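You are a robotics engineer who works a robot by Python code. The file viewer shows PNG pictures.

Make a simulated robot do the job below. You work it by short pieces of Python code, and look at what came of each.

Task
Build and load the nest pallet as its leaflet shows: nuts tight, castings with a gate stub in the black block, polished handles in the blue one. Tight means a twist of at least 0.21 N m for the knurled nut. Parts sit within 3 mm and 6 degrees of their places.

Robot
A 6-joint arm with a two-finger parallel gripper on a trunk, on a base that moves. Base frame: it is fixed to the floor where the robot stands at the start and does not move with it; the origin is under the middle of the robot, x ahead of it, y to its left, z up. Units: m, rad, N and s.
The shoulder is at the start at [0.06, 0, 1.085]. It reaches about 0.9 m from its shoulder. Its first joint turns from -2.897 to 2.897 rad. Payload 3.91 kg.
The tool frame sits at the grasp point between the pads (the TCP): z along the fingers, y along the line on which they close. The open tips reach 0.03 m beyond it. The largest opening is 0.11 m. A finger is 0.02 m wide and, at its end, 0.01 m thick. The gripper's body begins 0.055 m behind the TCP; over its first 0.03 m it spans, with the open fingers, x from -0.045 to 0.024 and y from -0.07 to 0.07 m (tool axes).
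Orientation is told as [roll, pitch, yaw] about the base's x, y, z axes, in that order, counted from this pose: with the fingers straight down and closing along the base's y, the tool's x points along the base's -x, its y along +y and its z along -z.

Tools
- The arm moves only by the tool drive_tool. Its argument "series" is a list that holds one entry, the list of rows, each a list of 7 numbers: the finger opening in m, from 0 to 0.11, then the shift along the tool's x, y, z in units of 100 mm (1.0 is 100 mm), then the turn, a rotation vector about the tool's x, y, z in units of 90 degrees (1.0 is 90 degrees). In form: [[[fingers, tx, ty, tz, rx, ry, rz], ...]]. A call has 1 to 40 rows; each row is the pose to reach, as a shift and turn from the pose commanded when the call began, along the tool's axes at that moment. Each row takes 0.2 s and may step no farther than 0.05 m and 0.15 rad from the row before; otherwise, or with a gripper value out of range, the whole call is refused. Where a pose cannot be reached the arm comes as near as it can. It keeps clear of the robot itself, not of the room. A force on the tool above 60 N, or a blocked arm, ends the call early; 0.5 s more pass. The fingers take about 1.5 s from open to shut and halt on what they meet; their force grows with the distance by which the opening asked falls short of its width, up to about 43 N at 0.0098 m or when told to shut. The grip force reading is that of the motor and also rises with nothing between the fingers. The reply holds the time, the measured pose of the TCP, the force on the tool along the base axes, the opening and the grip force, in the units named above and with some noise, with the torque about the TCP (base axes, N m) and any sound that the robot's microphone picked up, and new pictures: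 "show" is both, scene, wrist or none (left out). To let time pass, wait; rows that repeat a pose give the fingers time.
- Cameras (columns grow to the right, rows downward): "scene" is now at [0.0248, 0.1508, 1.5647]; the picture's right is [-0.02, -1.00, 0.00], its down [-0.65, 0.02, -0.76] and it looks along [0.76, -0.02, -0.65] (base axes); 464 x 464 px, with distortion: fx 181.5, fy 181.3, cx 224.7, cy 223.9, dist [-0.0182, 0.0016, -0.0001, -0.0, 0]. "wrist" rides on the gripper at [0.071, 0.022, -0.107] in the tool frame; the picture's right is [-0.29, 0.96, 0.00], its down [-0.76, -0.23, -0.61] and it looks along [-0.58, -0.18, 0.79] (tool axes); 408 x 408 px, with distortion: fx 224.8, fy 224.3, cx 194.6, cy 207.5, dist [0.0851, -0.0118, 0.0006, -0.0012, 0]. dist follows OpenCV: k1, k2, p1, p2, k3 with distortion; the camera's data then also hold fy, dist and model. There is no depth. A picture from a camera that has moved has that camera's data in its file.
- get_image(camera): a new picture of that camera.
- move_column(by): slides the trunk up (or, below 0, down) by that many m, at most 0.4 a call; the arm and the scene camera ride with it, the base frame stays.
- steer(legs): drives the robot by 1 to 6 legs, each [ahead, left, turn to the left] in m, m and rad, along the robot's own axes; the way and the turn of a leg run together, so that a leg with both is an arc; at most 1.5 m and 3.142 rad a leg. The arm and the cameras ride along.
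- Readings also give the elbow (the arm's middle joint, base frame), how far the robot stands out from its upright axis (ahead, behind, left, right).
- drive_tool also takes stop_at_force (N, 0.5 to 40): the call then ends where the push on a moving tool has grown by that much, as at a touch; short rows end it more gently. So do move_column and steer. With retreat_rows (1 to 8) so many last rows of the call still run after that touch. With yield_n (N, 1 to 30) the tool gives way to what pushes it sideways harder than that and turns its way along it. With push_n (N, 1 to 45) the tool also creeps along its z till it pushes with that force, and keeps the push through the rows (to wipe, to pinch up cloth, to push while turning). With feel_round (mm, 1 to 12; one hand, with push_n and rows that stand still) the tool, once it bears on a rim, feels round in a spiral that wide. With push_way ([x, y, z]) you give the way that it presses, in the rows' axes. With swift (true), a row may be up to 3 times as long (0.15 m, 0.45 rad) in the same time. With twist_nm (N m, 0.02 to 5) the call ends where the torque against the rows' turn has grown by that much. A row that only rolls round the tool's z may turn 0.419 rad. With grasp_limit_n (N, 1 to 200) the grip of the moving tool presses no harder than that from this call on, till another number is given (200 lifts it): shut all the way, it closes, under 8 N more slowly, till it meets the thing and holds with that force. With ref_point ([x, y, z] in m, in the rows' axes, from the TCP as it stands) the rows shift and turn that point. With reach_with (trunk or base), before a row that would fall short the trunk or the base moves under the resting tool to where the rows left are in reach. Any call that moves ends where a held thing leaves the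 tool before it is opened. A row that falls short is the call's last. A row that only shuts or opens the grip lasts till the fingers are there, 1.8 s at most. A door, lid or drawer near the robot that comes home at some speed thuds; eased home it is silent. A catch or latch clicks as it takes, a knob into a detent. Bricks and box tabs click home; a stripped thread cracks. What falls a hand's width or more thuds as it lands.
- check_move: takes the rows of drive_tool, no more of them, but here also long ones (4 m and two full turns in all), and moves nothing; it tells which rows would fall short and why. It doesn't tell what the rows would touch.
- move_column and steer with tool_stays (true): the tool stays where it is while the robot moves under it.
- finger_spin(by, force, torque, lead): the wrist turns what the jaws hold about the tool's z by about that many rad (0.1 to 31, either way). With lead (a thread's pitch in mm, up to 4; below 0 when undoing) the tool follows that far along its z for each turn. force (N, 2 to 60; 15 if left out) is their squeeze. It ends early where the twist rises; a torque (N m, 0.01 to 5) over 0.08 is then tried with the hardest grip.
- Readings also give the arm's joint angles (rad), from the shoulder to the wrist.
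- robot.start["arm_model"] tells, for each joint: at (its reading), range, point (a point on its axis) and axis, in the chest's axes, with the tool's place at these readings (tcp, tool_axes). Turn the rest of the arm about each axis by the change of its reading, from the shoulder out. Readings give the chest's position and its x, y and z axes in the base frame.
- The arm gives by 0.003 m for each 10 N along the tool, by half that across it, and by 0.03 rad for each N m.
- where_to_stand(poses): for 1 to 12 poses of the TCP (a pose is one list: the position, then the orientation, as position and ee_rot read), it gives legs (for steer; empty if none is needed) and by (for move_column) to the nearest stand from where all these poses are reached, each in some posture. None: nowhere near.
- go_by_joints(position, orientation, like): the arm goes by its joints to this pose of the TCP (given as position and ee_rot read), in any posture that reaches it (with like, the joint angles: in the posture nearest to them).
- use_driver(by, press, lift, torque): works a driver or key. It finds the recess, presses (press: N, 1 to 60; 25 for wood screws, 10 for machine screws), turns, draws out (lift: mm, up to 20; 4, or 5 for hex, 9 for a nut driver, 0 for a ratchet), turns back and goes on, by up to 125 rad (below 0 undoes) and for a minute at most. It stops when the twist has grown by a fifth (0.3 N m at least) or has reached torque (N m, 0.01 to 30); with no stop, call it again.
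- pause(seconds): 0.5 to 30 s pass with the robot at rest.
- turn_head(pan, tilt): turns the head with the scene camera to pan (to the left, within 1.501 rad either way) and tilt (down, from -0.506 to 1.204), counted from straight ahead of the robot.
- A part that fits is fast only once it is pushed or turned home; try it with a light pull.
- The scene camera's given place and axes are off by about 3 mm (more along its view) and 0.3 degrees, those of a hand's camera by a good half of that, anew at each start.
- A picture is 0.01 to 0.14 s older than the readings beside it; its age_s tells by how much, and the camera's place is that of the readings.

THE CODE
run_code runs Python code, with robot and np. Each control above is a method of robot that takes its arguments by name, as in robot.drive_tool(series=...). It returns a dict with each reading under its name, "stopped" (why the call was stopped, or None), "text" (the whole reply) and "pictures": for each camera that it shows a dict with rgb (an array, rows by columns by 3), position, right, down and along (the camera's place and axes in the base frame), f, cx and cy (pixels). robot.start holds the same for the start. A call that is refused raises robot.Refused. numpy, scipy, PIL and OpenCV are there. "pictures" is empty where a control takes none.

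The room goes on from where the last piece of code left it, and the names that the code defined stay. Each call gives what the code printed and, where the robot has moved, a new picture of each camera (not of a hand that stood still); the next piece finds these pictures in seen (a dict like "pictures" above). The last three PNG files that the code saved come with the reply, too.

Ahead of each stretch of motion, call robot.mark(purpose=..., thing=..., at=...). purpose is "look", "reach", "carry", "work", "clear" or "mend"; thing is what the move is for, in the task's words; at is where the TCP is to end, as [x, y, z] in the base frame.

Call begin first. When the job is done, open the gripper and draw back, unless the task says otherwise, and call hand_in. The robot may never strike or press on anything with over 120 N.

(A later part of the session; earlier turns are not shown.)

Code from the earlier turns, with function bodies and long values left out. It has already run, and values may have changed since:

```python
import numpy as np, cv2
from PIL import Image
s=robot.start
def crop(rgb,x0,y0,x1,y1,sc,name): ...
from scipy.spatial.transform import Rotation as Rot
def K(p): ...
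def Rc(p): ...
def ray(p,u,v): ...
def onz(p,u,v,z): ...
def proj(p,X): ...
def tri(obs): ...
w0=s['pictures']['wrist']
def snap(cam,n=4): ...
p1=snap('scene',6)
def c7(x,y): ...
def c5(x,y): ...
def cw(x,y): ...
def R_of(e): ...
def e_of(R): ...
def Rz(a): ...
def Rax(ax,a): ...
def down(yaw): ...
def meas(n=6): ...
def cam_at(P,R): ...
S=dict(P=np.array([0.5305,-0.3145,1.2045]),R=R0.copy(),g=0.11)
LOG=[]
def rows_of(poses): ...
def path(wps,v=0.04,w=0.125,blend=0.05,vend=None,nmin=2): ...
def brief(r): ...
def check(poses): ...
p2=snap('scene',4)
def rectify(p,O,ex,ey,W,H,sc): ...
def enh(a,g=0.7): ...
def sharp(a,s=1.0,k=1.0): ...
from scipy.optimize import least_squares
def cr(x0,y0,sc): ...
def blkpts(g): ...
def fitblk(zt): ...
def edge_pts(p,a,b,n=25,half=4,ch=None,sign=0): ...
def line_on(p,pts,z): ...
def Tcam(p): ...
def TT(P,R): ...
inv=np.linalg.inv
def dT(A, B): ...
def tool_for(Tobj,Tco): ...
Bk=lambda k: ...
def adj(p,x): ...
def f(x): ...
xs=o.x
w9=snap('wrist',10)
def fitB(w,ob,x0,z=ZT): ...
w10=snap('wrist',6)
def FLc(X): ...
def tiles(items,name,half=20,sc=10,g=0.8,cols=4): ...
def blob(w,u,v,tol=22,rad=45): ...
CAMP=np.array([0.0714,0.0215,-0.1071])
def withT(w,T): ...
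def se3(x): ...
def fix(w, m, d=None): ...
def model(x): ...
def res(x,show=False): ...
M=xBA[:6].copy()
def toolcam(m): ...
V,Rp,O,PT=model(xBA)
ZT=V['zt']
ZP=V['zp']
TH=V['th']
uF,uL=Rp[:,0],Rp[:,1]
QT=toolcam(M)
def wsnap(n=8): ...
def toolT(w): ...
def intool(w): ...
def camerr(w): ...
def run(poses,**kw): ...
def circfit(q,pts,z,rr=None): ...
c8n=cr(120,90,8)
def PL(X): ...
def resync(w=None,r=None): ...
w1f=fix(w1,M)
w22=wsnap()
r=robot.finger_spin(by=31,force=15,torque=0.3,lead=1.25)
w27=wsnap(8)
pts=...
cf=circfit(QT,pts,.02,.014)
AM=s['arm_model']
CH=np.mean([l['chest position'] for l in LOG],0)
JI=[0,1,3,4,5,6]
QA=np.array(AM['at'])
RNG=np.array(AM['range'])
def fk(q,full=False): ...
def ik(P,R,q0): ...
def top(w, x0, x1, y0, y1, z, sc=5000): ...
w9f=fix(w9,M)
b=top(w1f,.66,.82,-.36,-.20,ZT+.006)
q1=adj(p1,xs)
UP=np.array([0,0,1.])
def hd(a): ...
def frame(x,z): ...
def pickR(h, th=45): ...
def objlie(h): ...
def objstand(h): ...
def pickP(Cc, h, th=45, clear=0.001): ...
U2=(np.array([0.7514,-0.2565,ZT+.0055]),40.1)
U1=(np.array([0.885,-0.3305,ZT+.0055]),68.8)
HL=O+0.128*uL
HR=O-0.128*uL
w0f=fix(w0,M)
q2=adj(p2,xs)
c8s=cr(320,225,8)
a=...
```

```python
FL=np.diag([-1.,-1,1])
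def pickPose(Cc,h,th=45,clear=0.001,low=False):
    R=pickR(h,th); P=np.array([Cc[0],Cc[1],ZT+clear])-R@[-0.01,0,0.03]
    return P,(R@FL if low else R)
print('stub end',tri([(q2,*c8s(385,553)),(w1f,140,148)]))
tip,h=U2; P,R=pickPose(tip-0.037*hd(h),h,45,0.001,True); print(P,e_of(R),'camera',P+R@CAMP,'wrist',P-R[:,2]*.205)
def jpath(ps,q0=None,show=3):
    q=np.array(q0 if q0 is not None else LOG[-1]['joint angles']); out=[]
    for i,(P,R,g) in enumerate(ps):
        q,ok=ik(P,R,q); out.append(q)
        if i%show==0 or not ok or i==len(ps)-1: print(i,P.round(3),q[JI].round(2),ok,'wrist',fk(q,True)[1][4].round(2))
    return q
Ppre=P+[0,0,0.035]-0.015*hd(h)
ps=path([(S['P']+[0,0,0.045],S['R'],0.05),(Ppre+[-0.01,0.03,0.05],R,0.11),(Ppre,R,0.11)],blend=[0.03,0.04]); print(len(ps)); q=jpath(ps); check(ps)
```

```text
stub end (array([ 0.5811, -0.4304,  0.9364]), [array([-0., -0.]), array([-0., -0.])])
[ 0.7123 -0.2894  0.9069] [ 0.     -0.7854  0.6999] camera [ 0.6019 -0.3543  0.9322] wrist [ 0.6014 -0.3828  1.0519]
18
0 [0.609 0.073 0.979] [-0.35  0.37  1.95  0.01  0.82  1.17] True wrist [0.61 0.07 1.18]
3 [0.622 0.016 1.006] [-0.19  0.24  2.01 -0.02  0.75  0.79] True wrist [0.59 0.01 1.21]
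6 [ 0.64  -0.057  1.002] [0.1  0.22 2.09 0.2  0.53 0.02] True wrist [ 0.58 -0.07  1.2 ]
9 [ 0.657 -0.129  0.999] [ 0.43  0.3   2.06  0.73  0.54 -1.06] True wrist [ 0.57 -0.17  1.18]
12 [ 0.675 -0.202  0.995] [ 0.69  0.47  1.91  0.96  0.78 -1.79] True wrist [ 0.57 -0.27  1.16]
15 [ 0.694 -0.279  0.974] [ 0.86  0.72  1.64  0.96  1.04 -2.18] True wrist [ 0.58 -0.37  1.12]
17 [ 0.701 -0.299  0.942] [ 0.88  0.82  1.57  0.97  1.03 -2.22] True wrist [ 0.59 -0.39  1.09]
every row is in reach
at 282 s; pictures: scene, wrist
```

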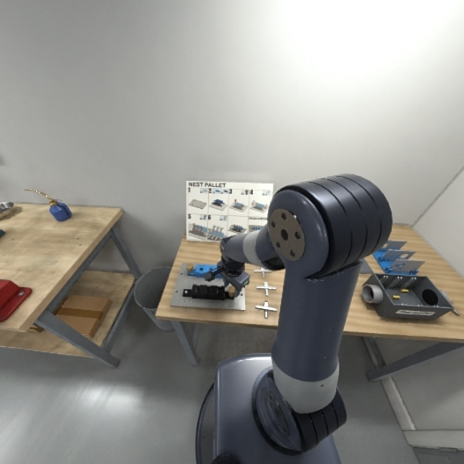

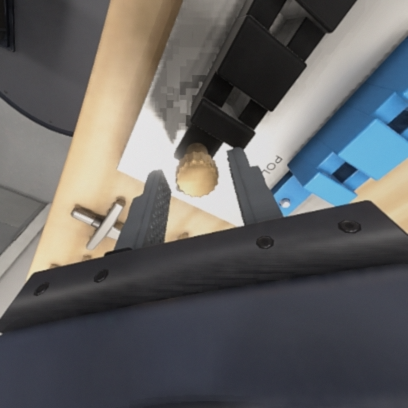

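```python
robot.mark(purpose="reach",thing="bow handle",at=P.tolist())
Pg,Rg=P,R
r=run(ps)
w28=wsnap(8); camerr(w28)
def Upts(tip,h):
    d=hd(h); b=np.cross(UP,d); pts=[]
    for a,l in[(.04,0),(.04,-.045),(.0362,-.0542),(.027,-.058),(-.027,-.058),(-.0362,-.0542),(-.04,-.045),(-.04,0)]: pts.append(tip+a*b+l*d)
    return np.array(pts)
def overlay(w,polys,name,box=(0,0,408,260),sc=4,g=.9):
    x0,y0,x1,y1=box; im=np.array(Image.fromarray(enh(w['rgb'][y0:y1,x0:x1],g)).resize(((x1-x0)*sc,(y1-y0)*sc),Image.LANCZOS))
    for X in polys:
        uv=(proj(w,X)-[x0,y0]+.5)*sc-.5
        cv2.polylines(im,[np.round(uv*16).astype(np.int32)],False,(255,0,0),1,cv2.LINE_AA,4)
    Image.fromarray(im).save(name)
overlay(w28,[Upts(*U2)],'a.png')
p4=snap('scene',3); crop(p4['rgb'],260,220,400,330,8,'b.png')
```

```text
t 286.2 stop None P [0.7005, -0.2998, 0.9411] e [0.011, -0.785, 0.688] F [-0.1, -0.2, -1.6] T [0.03, -0.03, -0.01] w 0.11 gf 0.1 q [0.874, 0.824, 0.0, 1.576, 0.976, 1.025, -2.222]
  > joints allow a turn about the tool's z of: [5.236, -0.698]
  err mm [-0.3 -0.7 -0.8] deg [ 0.33  0.3  -0.23]
  cam-derived tool vs cmd (array([ 0.04,  0.19, -0.28]), array([ 0.38,  0.18, -0.38]))
at 286 s; pictures: scene, wrist, a.png, b.png
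```

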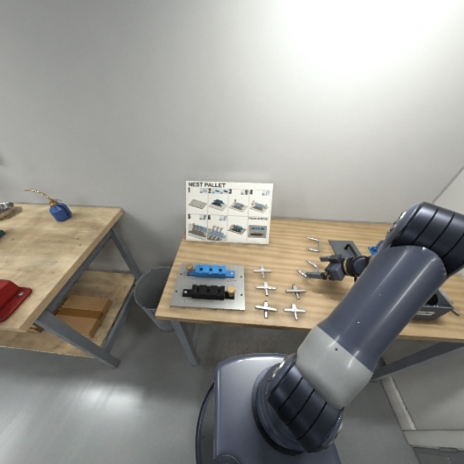

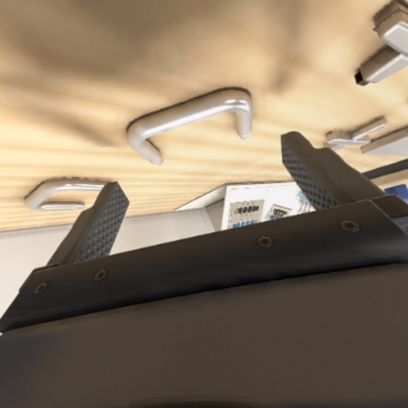

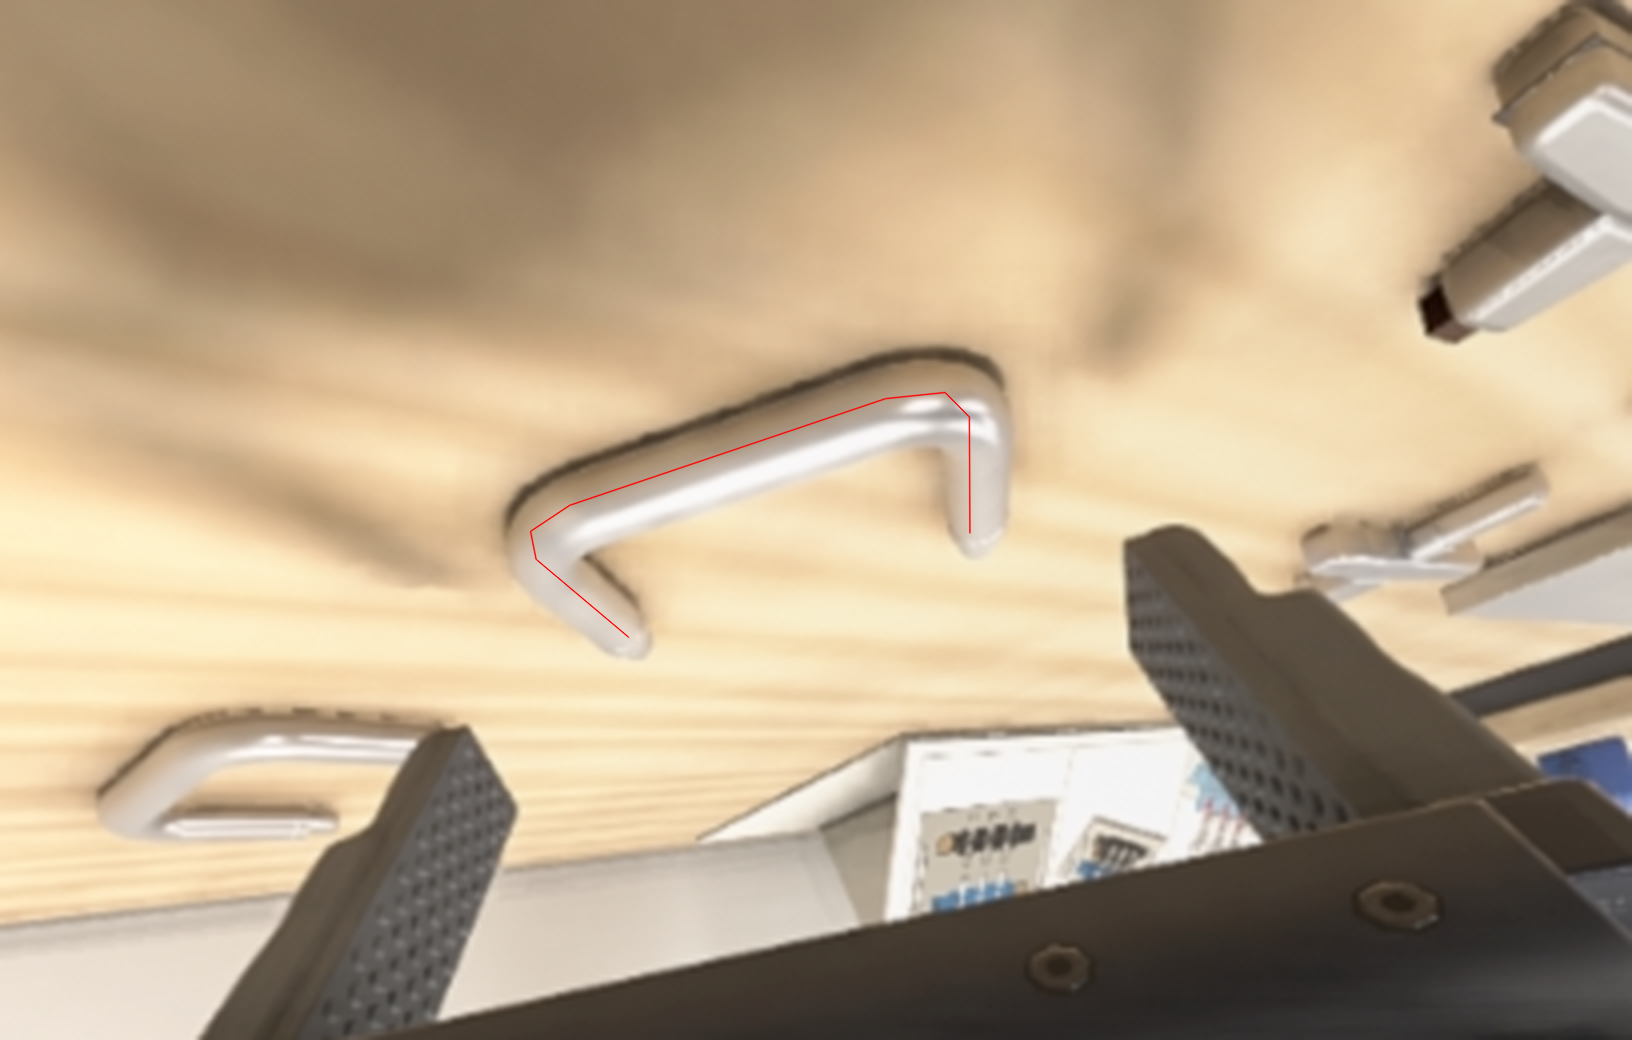

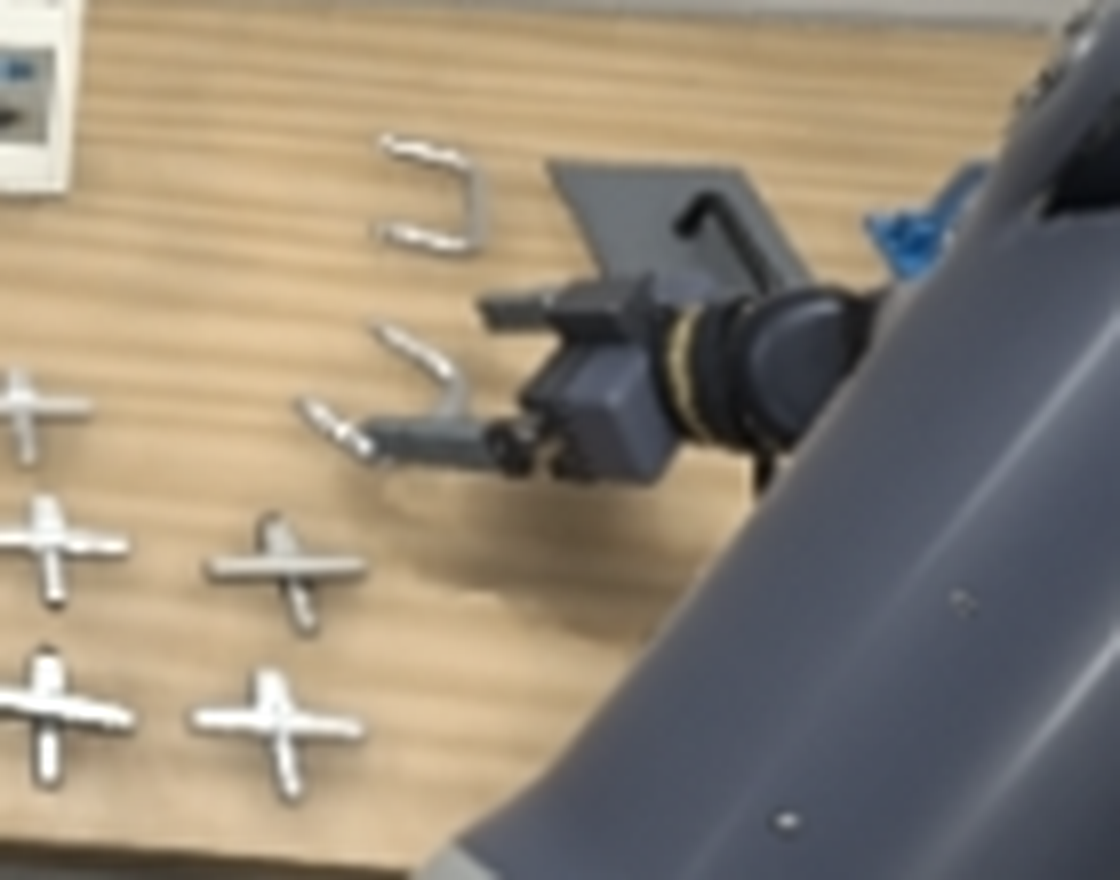

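```python
Pg=Pg+0.0008*np.cross(UP,hd(U2[1]))
ps=path([(Pg+[0,0,0.012],Rg,0.106),(Pg-[0,0,0.003],Rg,0.104)],v=0.008,blend=0.008); print(len(ps))
r=run(ps,stop_at_force=3)
w29=wsnap(8); camerr(w29); T=toolT(w29); print('corner z',(T@[.01,.052,.03,1])[2],(T@[.01,-.052,.03,1])[2],ZT)
overlay(w29,[Upts(*U2)],'a.png')
```

```text
8
t 288.7 stop stopped in row 8: the force on the tool changed by as much as was asked; the commanded pose now lies on the row's line, as far along as the tool got P [0.7117, -0.288, 0.9088] e [0.002, -0.781, 0.696] F [0.4, -0.2, -0.4] T [-0.07, -0.09, -0.05] w 0.1048 gf 0.1 q [0.838, 0.894, 0.0, 1.578, 1.031, 0.962, -2.283]
  > joints allow a turn about the tool's z of: [5.236, -0.698]
  > stopped in row 8: the force on the tool changed by as much as was asked; the commanded pose now lies on the row's line, as far along as the tool got
  err mm [-0.1  0.8  0. ] deg [-0.1   0.25 -0.14]
  cam-derived tool vs cmd (array([ 1.13,  0.62, -1.04]), array([-0.09,  0.21, -0.17]))
corner z 0.8794788088551649 0.8793608290450777 0.8776390141383996
at 289 s; pictures: scene, wrist, a.png
```

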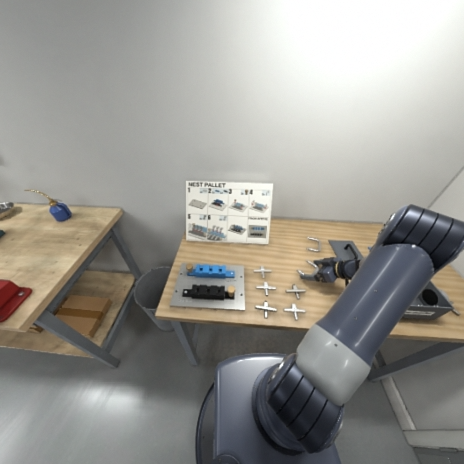

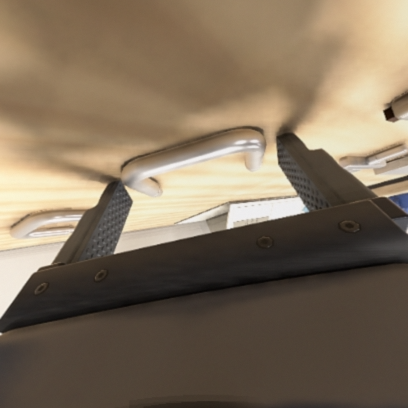

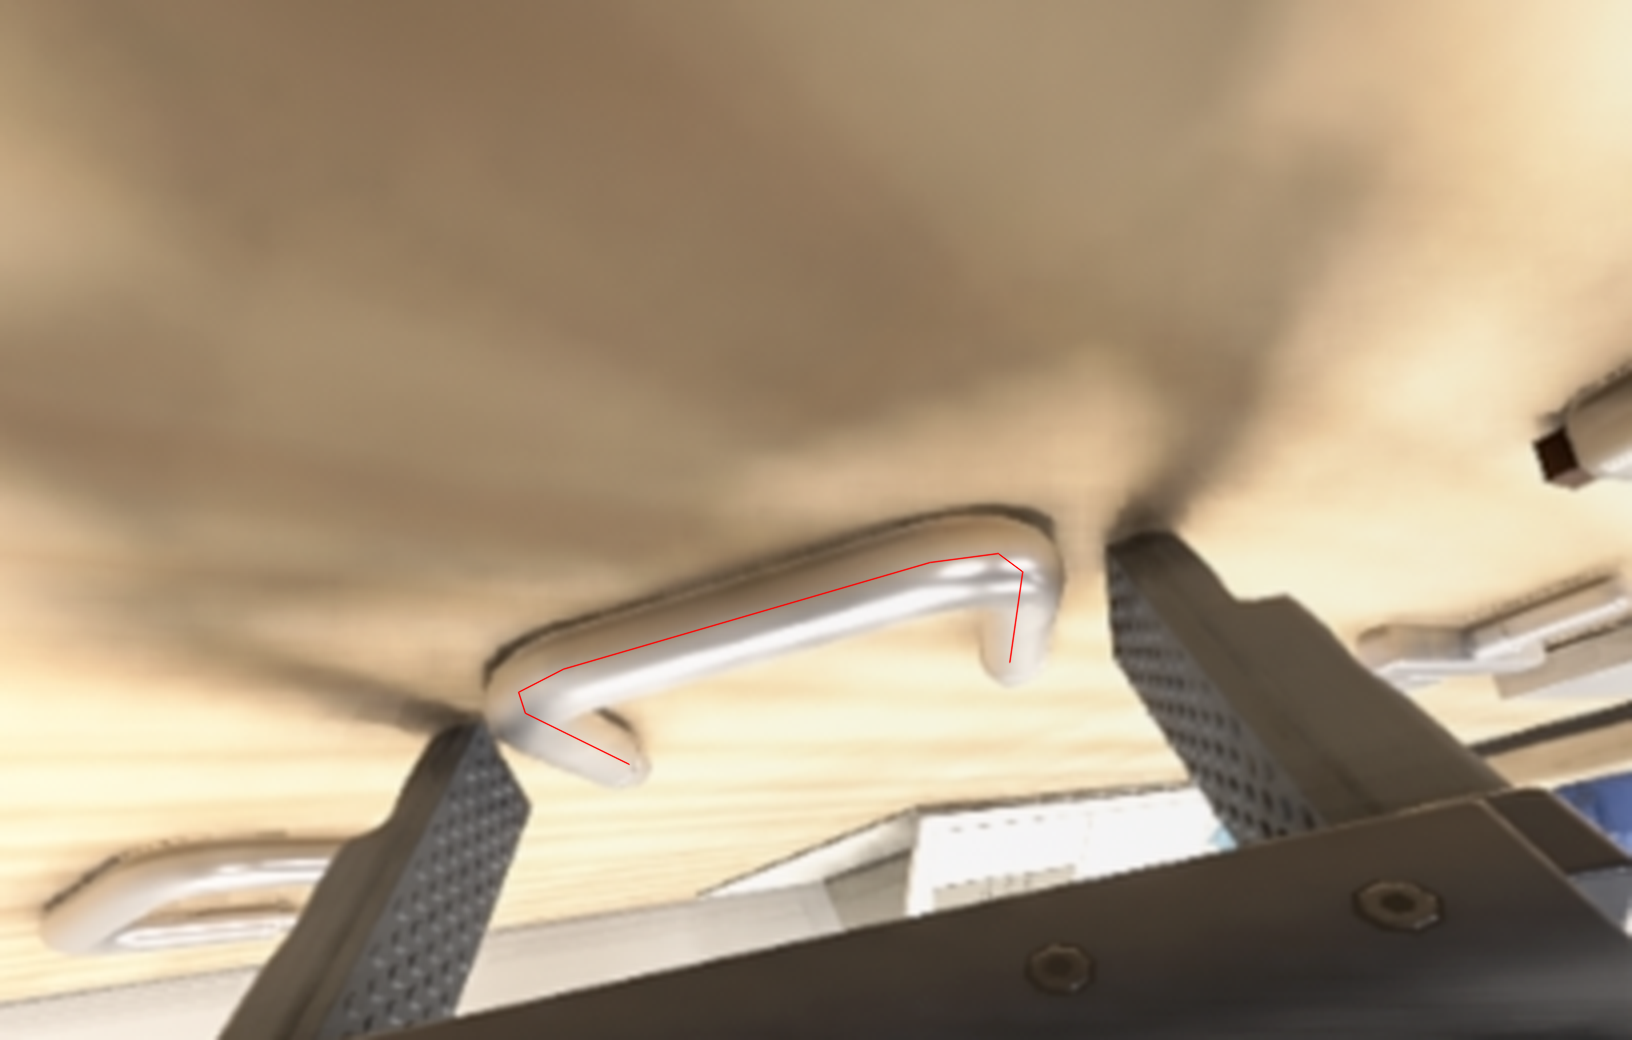

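```python
r=run([(S['P'],S['R'],0.0)])
w30=wsnap(8); camerr(w30)
tipU=U2[0]+[0,0,0.0015]
overlay(w30,[Upts(tipU,U2[1])],'a.png',box=(90,100,310,230),sc=7)
```

```text
t 289.7 stop None P [0.7117, -0.2883, 0.9093] e [0.003, -0.778, 0.694] F [-0.7, -0.7, 1.8] T [-0.07, -0.04, -0.03] w 0.0897 gf 42.5 q [0.838, 0.894, 0.0, 1.576, 1.03, 0.963, -2.279]
  > mean force: [-0.01, -0.35, 1.49]
  > joints allow a turn about the tool's z of: [5.236, -0.698]
  err mm [-0.1  0.5  0.5] deg [-0.18  0.4  -0.22]
  cam-derived tool vs cmd (array([ 1.15,  0.39, -0.54]), array([-0.07,  0.22, -0.19]))
at 290 s; pictures: scene, wrist, a.png
```

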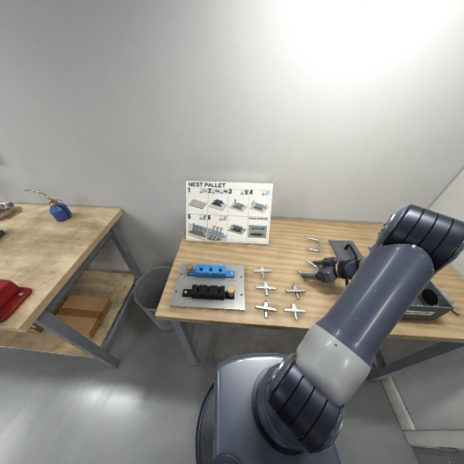

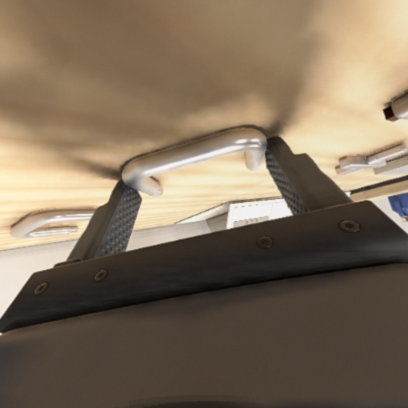

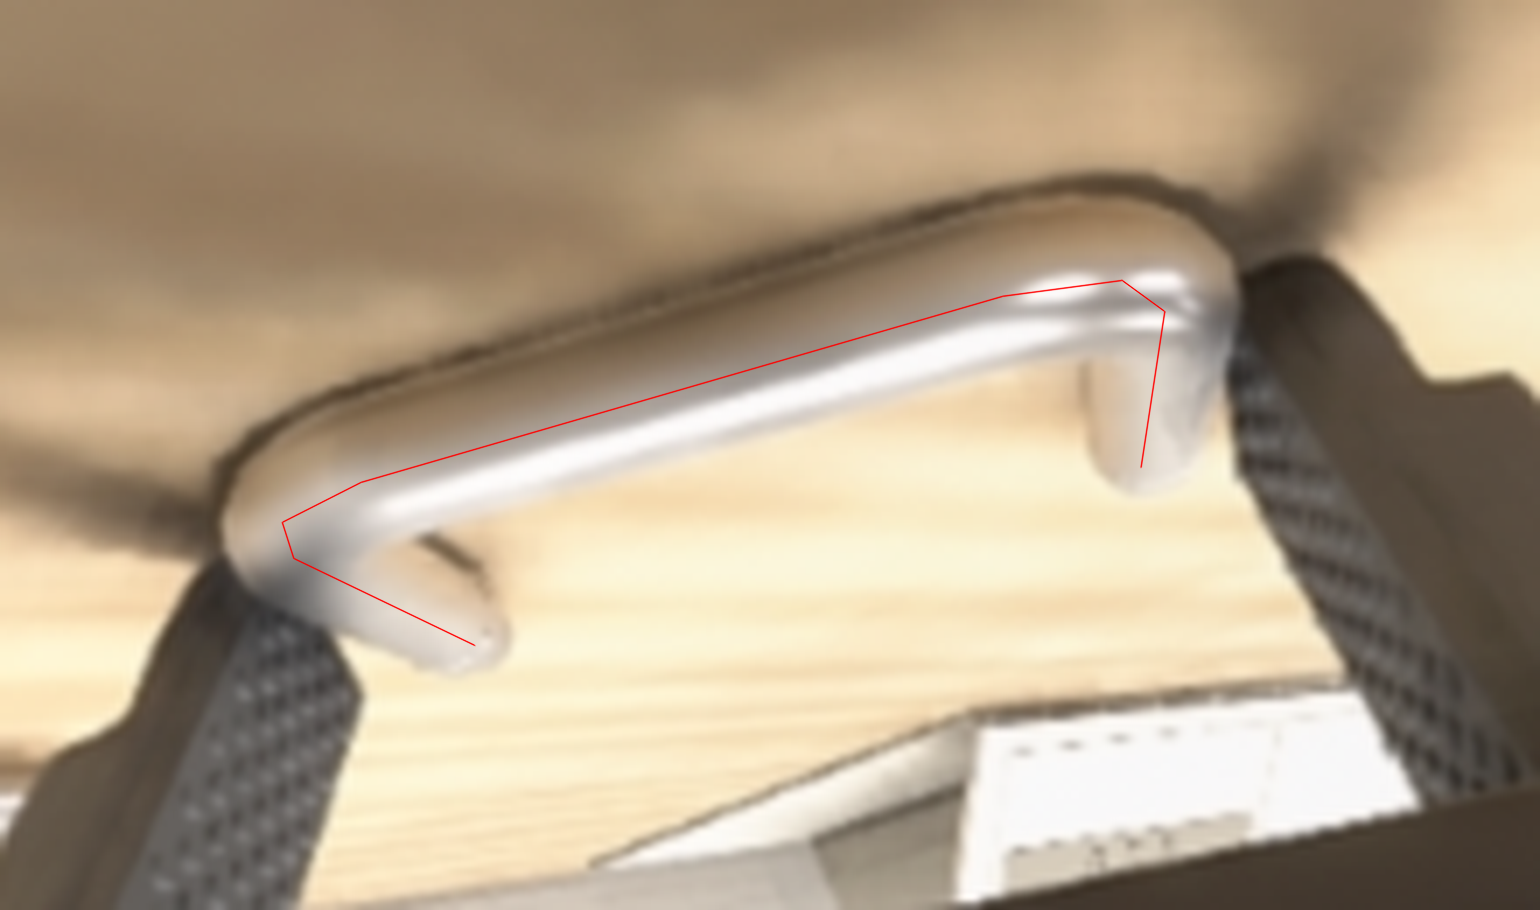

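```python
Tg=inv(toolT(w30))@TT(tipU,objlie(U2[1])); print(Tg.round(4))
Tg[1,3]=0
ax=Tg[:3,2].copy(); ax[1]=0; ax/=np.linalg.norm(ax); xx=np.array([-ax[2],0,ax[0]])*np.sign(np.array([-ax[2],0,ax[0]])@Tg[:3,0]); Tg[:3,:3]=frame(xx,ax); print(Tg.round(4))
HR=O-0.128*uL; HL=O+0.128*uL
T=TT(HR+[0,0,0.006],objstand(TH-180))@inv(Tg); Ph,Rh=T[:3,3],T[:3,:3]; print(Ph,e_of(Rh))
ps=path([(S['P']+[0,0,0.085],S['R'],0),(Ph+[0,-0.02,0.06],Rh,0),(Ph,Rh,0)],blend=[0.04,0.03],w=0.135); print(len(ps)); q=jpath(ps)
for P,R,g in ps[::3]: print('tip z',(TT(P,R)@Tg)[2,3].round(3),'cam',(P+R@CAMP).round(3))
```

```text
[[-0.7045 -0.0035 -0.7097 -0.0189]
 [ 0.0015 -1.      0.0033 -0.0002]
 [-0.7097  0.0014  0.7045  0.052 ]
 [ 0.      0.      0.      1.    ]]
[[-0.7045 -0.     -0.7097 -0.0189]
 [ 0.     -1.      0.      0.    ]
 [-0.7097  0.      0.7045  0.052 ]
 [ 0.      0.      0.      1.    ]]
[0.6509 0.0058 0.9479] [ 0.      0.789  -1.6506]
24
0 [ 0.712 -0.289  0.925] [ 0.84  0.86  1.57  1.01  0.99 -2.25] True wrist [ 0.6  -0.38  1.07]
3 [ 0.707 -0.267  0.995] [ 0.8   0.66  1.62  0.89  1.03 -1.85] True wrist [ 0.6  -0.36  1.15]
6 [ 0.697 -0.224  0.997] [ 0.7   0.58  1.7   0.78  0.97 -1.33] True wrist [ 0.61 -0.31  1.16]
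9 [ 0.688 -0.181  0.999] [ 0.61  0.53  1.74  0.69  0.98 -0.8 ] True wrist [ 0.63 -0.27  1.17]
12 [ 0.679 -0.139  1.002] [ 0.52  0.51  1.77  0.64  1.04 -0.32] True wrist [ 0.64 -0.24  1.18]
15 [ 0.669 -0.096  1.004] [0.45 0.5  1.79 0.66 1.1  0.11] True wrist [ 0.64 -0.21  1.17]
18 [ 0.66  -0.053  1.006] [0.38 0.5  1.83 0.73 1.15 0.49] True wrist [ 0.65 -0.18  1.16]
21 [ 0.651 -0.007  0.986] [0.31 0.56 1.9  0.88 1.11 0.76] True wrist [ 0.64 -0.15  1.13]
23 [0.651 0.006 0.948] [0.28 0.65 1.92 0.95 1.02 0.67] True wrist [ 0.64 -0.14  1.09]
tip z 0.901 cam [ 0.601 -0.354  0.95 ]
tip z 0.968 cam [ 0.593 -0.318  1.031]
tip z 0.964 cam [ 0.585 -0.251  1.059]
tip z 0.959 cam [ 0.591 -0.189  1.086]
tip z 0.955 cam [ 0.607 -0.137  1.111]
tip z 0.954 cam [ 0.629 -0.095  1.128]
tip z 0.955 cam [ 0.652 -0.063  1.136]
tip z 0.936 cam [ 0.67  -0.034  1.112]
at 290 s; pictures: none, as the robot has not moved
```

```python
robot.mark(purpose="carry",thing="bow handle",at=(Ph-[0,0,0.016]).tolist())
r=run(ps)
w31=wsnap(10); camerr(w31)
def Uobj(T): return np.array([(T@[0,a,l,1])[:3] for a,l in[(.04,0),(.04,-.045),(.0362,-.0542),(.027,-.058),(-.027,-.058),(-.0362,-.0542),(-.04,-.045),(-.04,0)]])
def circ(C,rr,a=np.array([1.,0,0]),b=np.array([0,1.,0])): return np.array([C+rr*(np.cos(t)*a+np.sin(t)*b) for t in np.linspace(0,2*np.pi,25)])
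To=toolT(w31)@Tg; print(PL(To[:3,3]))
overlay(w31,[Uobj(To),circ(HR+.04*uF,.0045),circ(HR-.04*uF,.0045)],'a.png',box=(90,100,310,230),sc=7)
crop(w31['rgb'],90,100,310,230,7,'b.png')
```

```text
t 295.5 stop None P [0.6517, 0.0058, 0.9476] e [0.001, 0.794, -1.653] F [-0.3, 0.3, -0.4] T [0.01, 0.02, 0.02] w 0.0897 gf 42.8 q [0.272, 0.654, 0.0, 1.923, 0.963, 1.023, 0.66]
  > joints allow a turn about the tool's z of: [2.269, -3.665]
  err mm [ 0.8  0.  -0.3] deg [ 0.28 -0.06 -0.18]
  cam-derived tool vs cmd (array([ 1.24, -1.64,  0.19]), array([ 0.2 , -0.15, -0.21]))
[   1.6 -129.4    6.3]
at 296 s; pictures: scene, wrist, a.png, b.png
```

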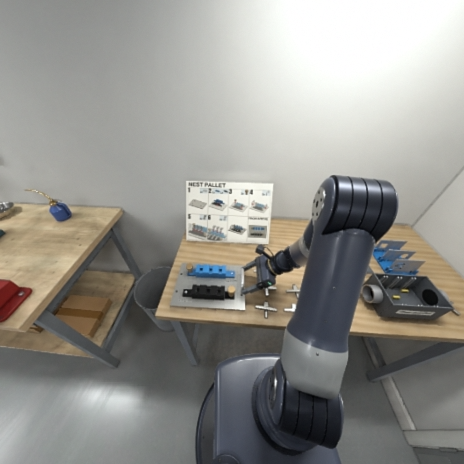

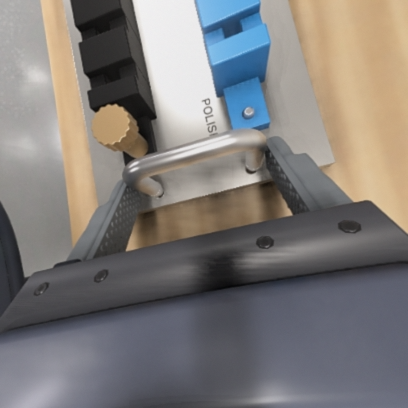

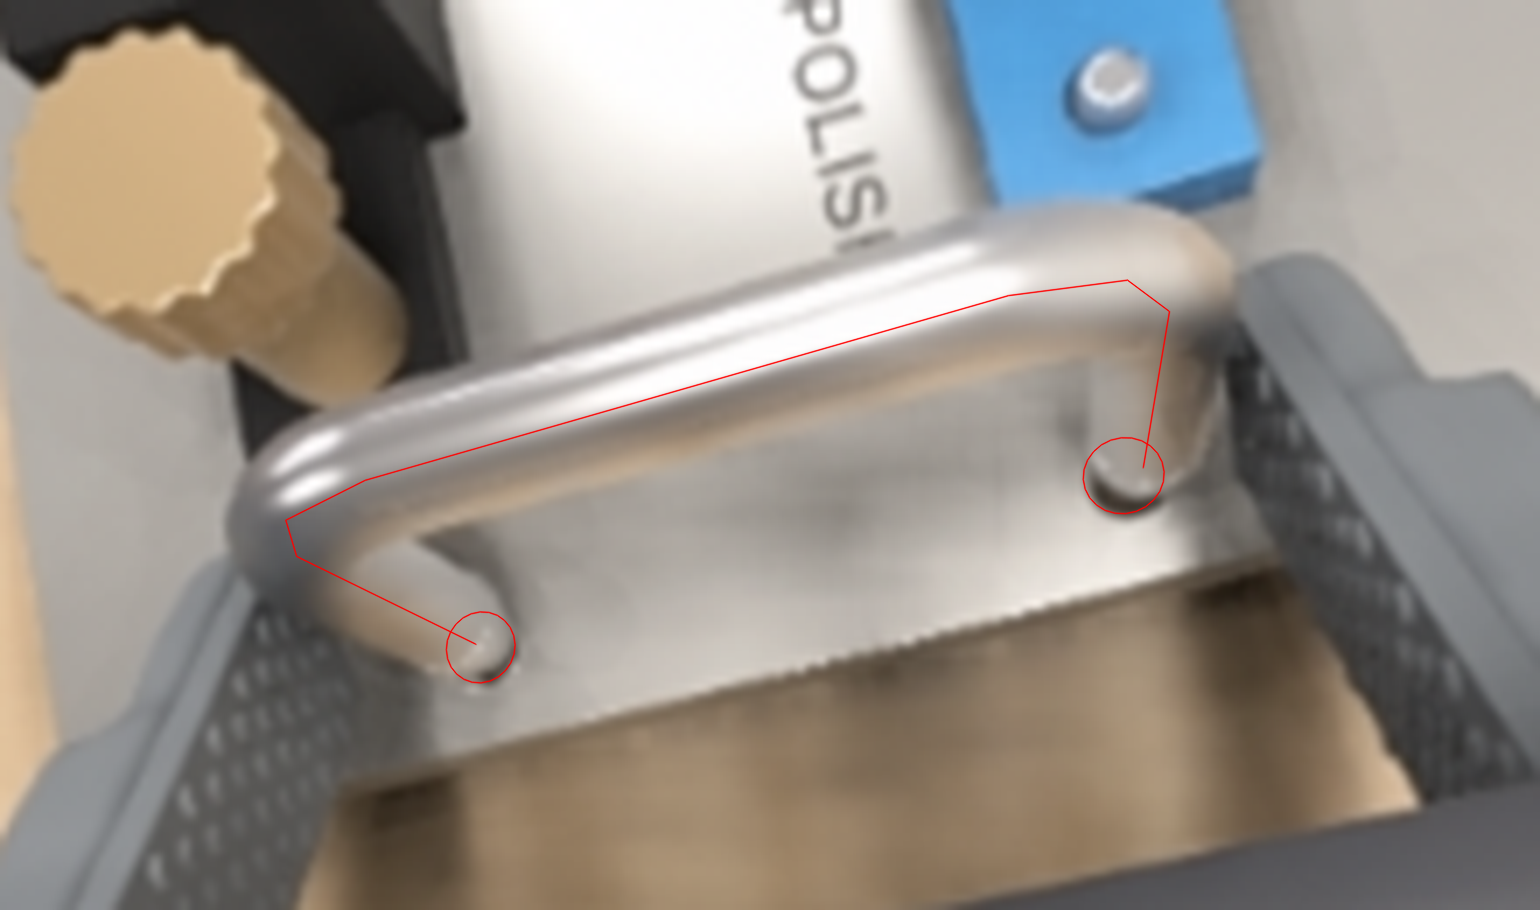

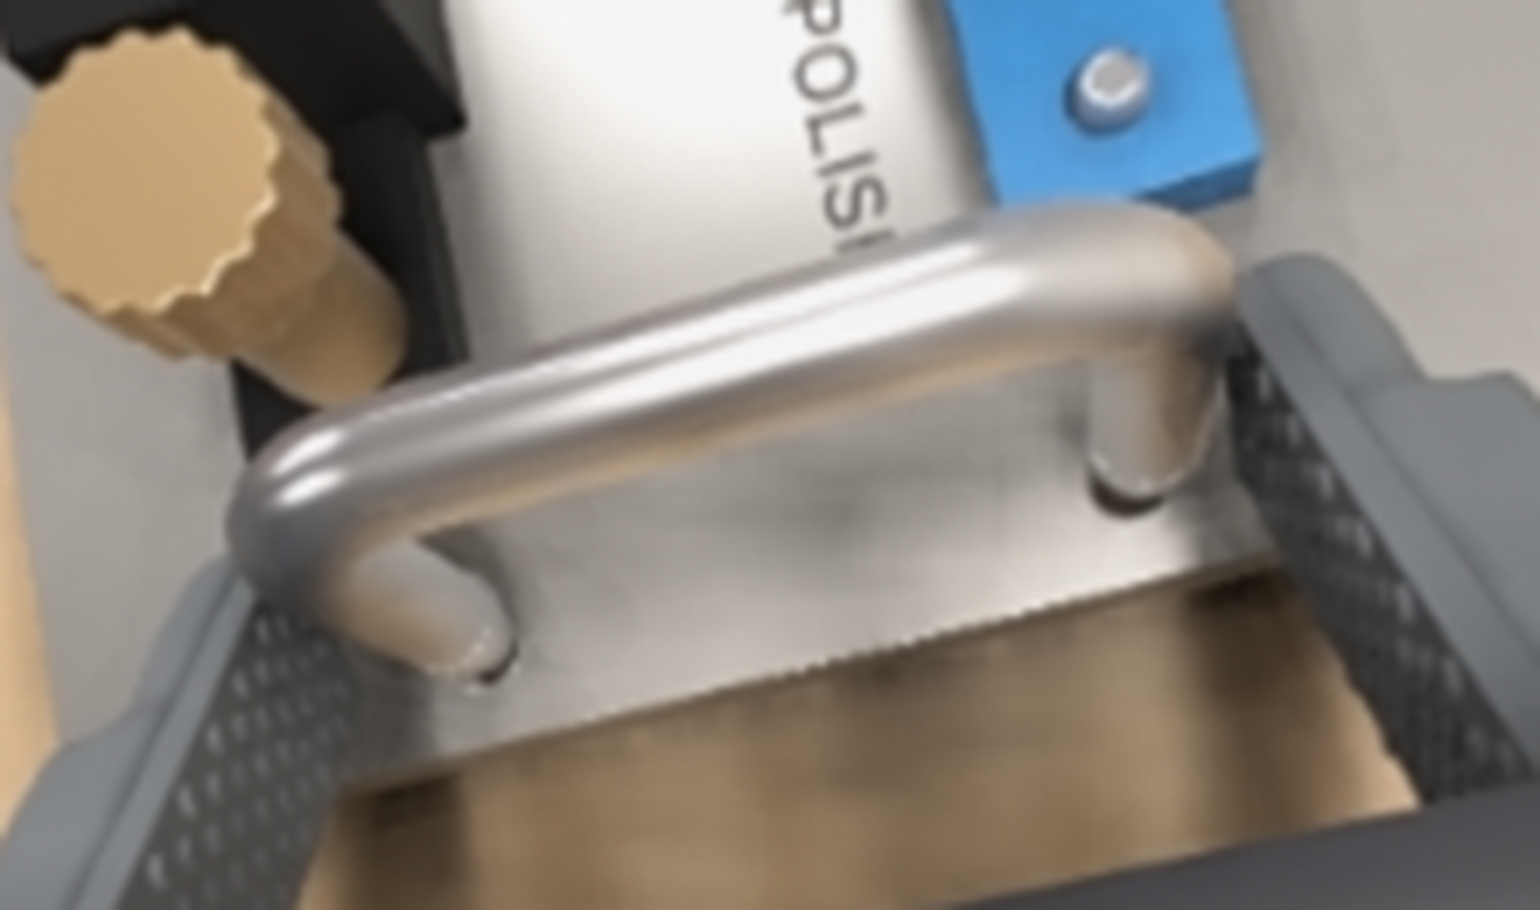

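```python
c7u=cr(90,100,7)
for zz in(.0163,.018):
  for pts in([(1090,450),(1105,478),(1135,495),(1165,488),(1192,462)],[(430,668),(455,674),(478,662),(497,635),(500,608)]):
    pp=[c7u(*a) for a in pts]
    f=lambda x:[np.linalg.norm(onz(w31,*u,ZP+zz)[:2]-x)-.006 for u in pp]
    m=onz(w31,*np.mean(pp,0),ZP+zz)[:2]+0.003*uL[:2]; o=least_squares(f,m); print(zz,PL([*o.x,ZP+zz]),o.fun.round(4))
print('hole rims',[PL(onz(w31,*c7u(*a),ZP)) for a in[(1090,485),(1128,517),(1163,500),(490,685),(517,655)]])
print('pin',PL(onz(w31,*c7u(1112,78),ZP+V['hp'])))
ee=edge_pts(w31,c7u(480,755),c7u(1180,575),half=2.5); L=line_on(w31,ee,ZP); print(PL([*L[0],ZP]),L[1]+90)
print('heading of handle',np.degrees(np.arctan2(To[1,0],To[0,0]))+180, 'tilt',np.degrees(Rp.T@To[:3,2]))
pts=[c7u(*a) for a in[(135,32),(180,28),(218,45),(252,75),(273,110),(280,150),(275,195),(253,240),(217,282),(170,305),(120,310),(75,295),(40,265),(18,222),(13,175),(25,128),(52,85),(90,50)]]
x,e=circfit(w31,pts,ZP+.05,.014); print('nut top',PL(x),e)
for z in(.049,.050,.051): x,e=circfit(w31,pts,ZP+z); print(z,PL([x[0],x[1],ZP+z]),x[2])
```

```text
0.0163 [  41.4 -129.1   16.3] [-0.0003 -0.0001  0.0004  0.     -0.0004]
0.0163 [ -37.4 -128.7   16.3] [-0.0001  0.0002 -0.0001 -0.0001  0.    ]
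0.018 [  41.2 -129.5   18. ] [-0.0003 -0.0001  0.0004  0.     -0.0004]
0.018 [ -36.9 -129.1   18. ] [-0.0002  0.0002 -0.     -0.0001  0.    ]
hole rims [array([  36.2, -128.1,    0. ]), array([  39.4, -133. ,    0. ]), array([  43.6, -132.1,    0. ]), array([ -39.7, -133.1,    0. ]), array([ -35.5, -130.2,    0. ])]
pin [ 47.6 -88.8  14.2]
[   1.4 -140.7    0. ] 85.25323249096284
heading of handle 85.21682931646058 tilt [  0.1363   0.2108 -57.2972]
nut top [-47.  -87.2  49.7] 0.0001095366924442044
0.049 [-47.4 -86.8  49. ] 0.014067663018292646
0.05 [-46.9 -87.5  50. ] 0.013962785401353905
0.051 [-46.4 -88.2  51. ] 0.013857907784414791
at 296 s; pictures: none, as the robot has not moved
```

```python
P=S['P']-0.0014*uF+0.0004*uL; R=S['R']
ps=[(P-[0,0,d],R,0) for d in(.001,.003,.005,.007,.009,.012,.015,.017,.019,.021)]
r=run(ps,stop_at_force=8)
w32=wsnap(8); camerr(w32); To=toolT(w32)@Tg; print(PL(To[:3,3]))
crop(w32['rgb'],90,100,310,230,7,'b.png')
```

```text
t 297.7 stop stopped in row 8: the force on the tool changed by as much as was asked; the commanded pose now lies on the row's line, as far along as the tool got P [0.6499, 0.0063, 0.9364] e [-0.009, 0.792, -1.658] F [2.8, -1.8, -0.7] T [0.0, 0.25, 0.0] w 0.0897 gf 42.8 q [0.272, 0.688, 0.0, 1.923, 0.974, 1.005, 0.635]
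  > joints allow a turn about the tool's z of: [2.269, -3.491]
  > heard: snap
  > stopped in row 8: the force on the tool changed by as much as was asked; the commanded pose now lies on the row's line, as far along as the tool got
  err mm [ 0.4 -0.   0. ] deg [ 0.2   0.35 -0.06]
  cam-derived tool vs cmd (array([ 2.33, -1.15, -1.51]), array([ 0.21,  0.33, -0.14]))
[   0.8 -128.4   -7. ]
at 298 s; pictures: scene, wrist, b.png
```

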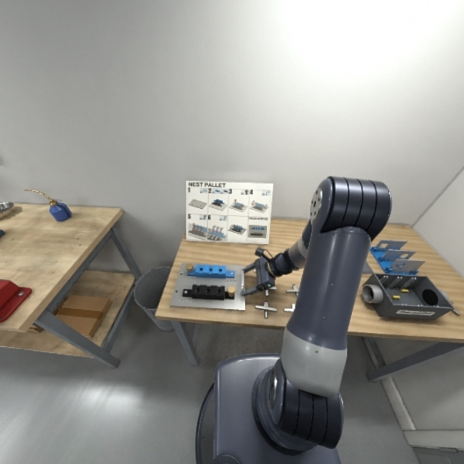

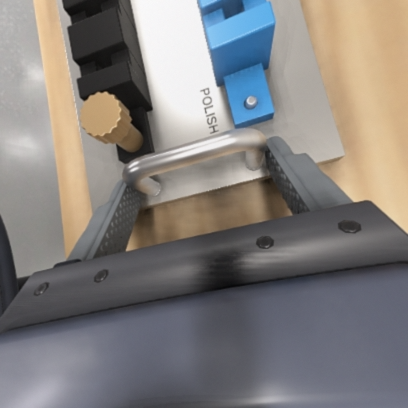

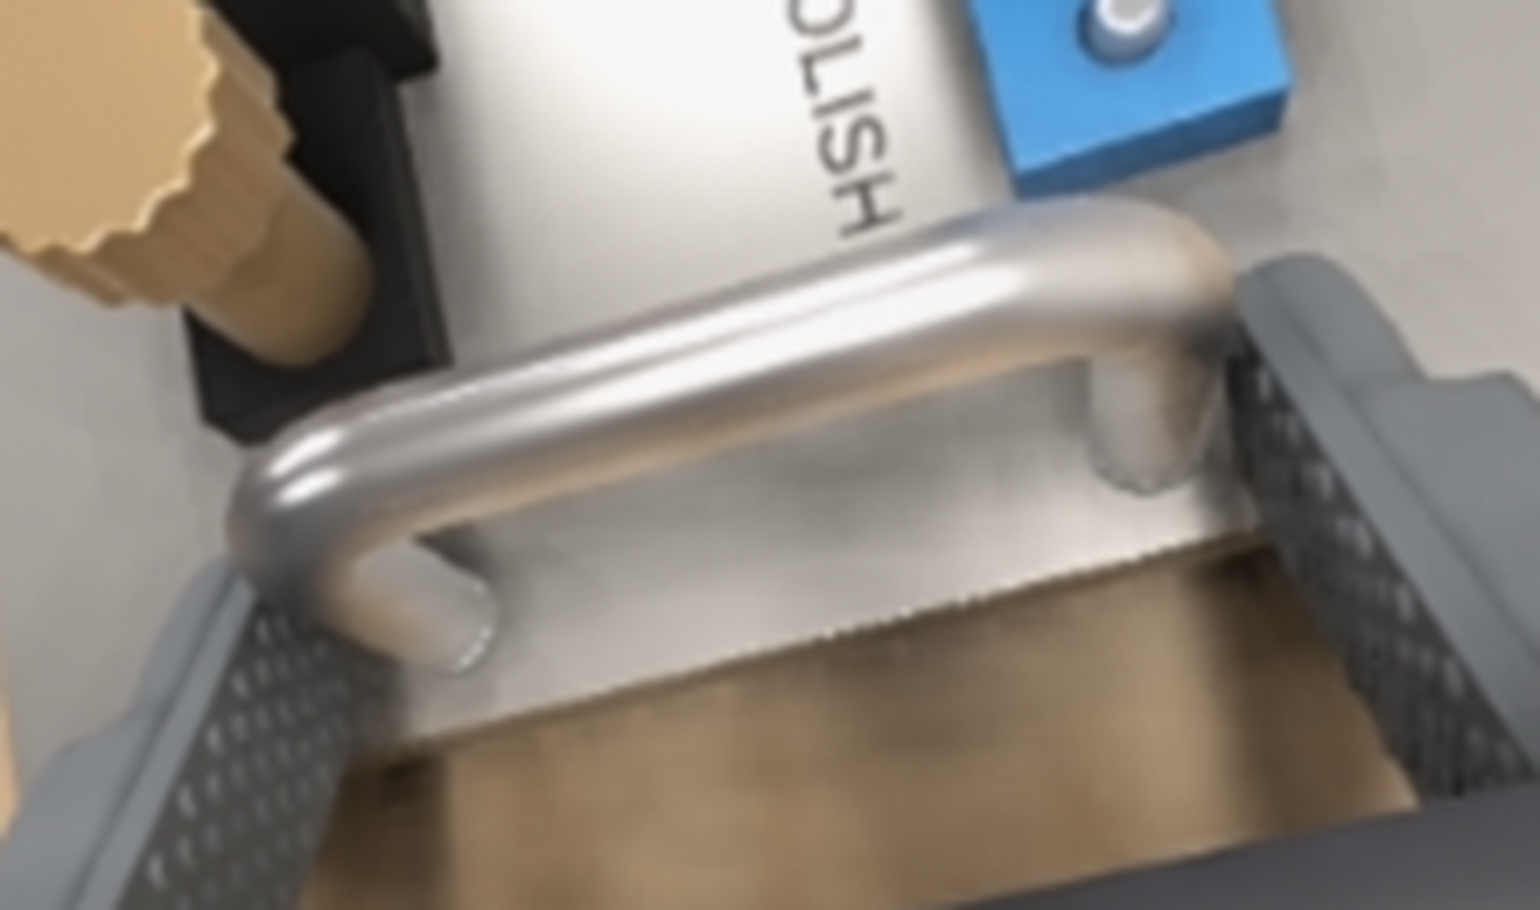

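```python
robot.mark(purpose="work",thing="bow handle",at=(S['P']-[0,0,0.003]).tolist())
r=run([(S['P'],S['R'],0)]*8,push_n=25,push_way=(S['R'].T@-UP).tolist())
w33=wsnap(8); camerr(w33); To=toolT(w33)@Tg; print(PL(To[:3,3]))
crop(w33['rgb'],90,100,310,230,7,'b.png')
```

```text
t 299.5 stop None P [0.6499, 0.0061, 0.9359] e [-0.005, 0.808, -1.659] F [1.4, -0.9, 27.0] T [0.38, 0.2, -0.01] w 0.0897 gf 43.0 q [0.278, 0.7, 0.0, 1.92, 0.986, 1.016, 0.62]
  > mean force: [1.76, -0.92, 21.72]
  > joints allow a turn about the tool's z of: [2.269, -3.491]
  err mm [ 0.4 -0.2 -0.5] deg [ 1.1   0.11 -0.27]
  cam-derived tool vs cmd (array([ 0.42, -0.63, -1.76]), array([ 1.18,  0.24, -0.15]))
[  -1.2 -127.2   -6.8]
at 300 s; pictures: scene, wrist, b.png
```

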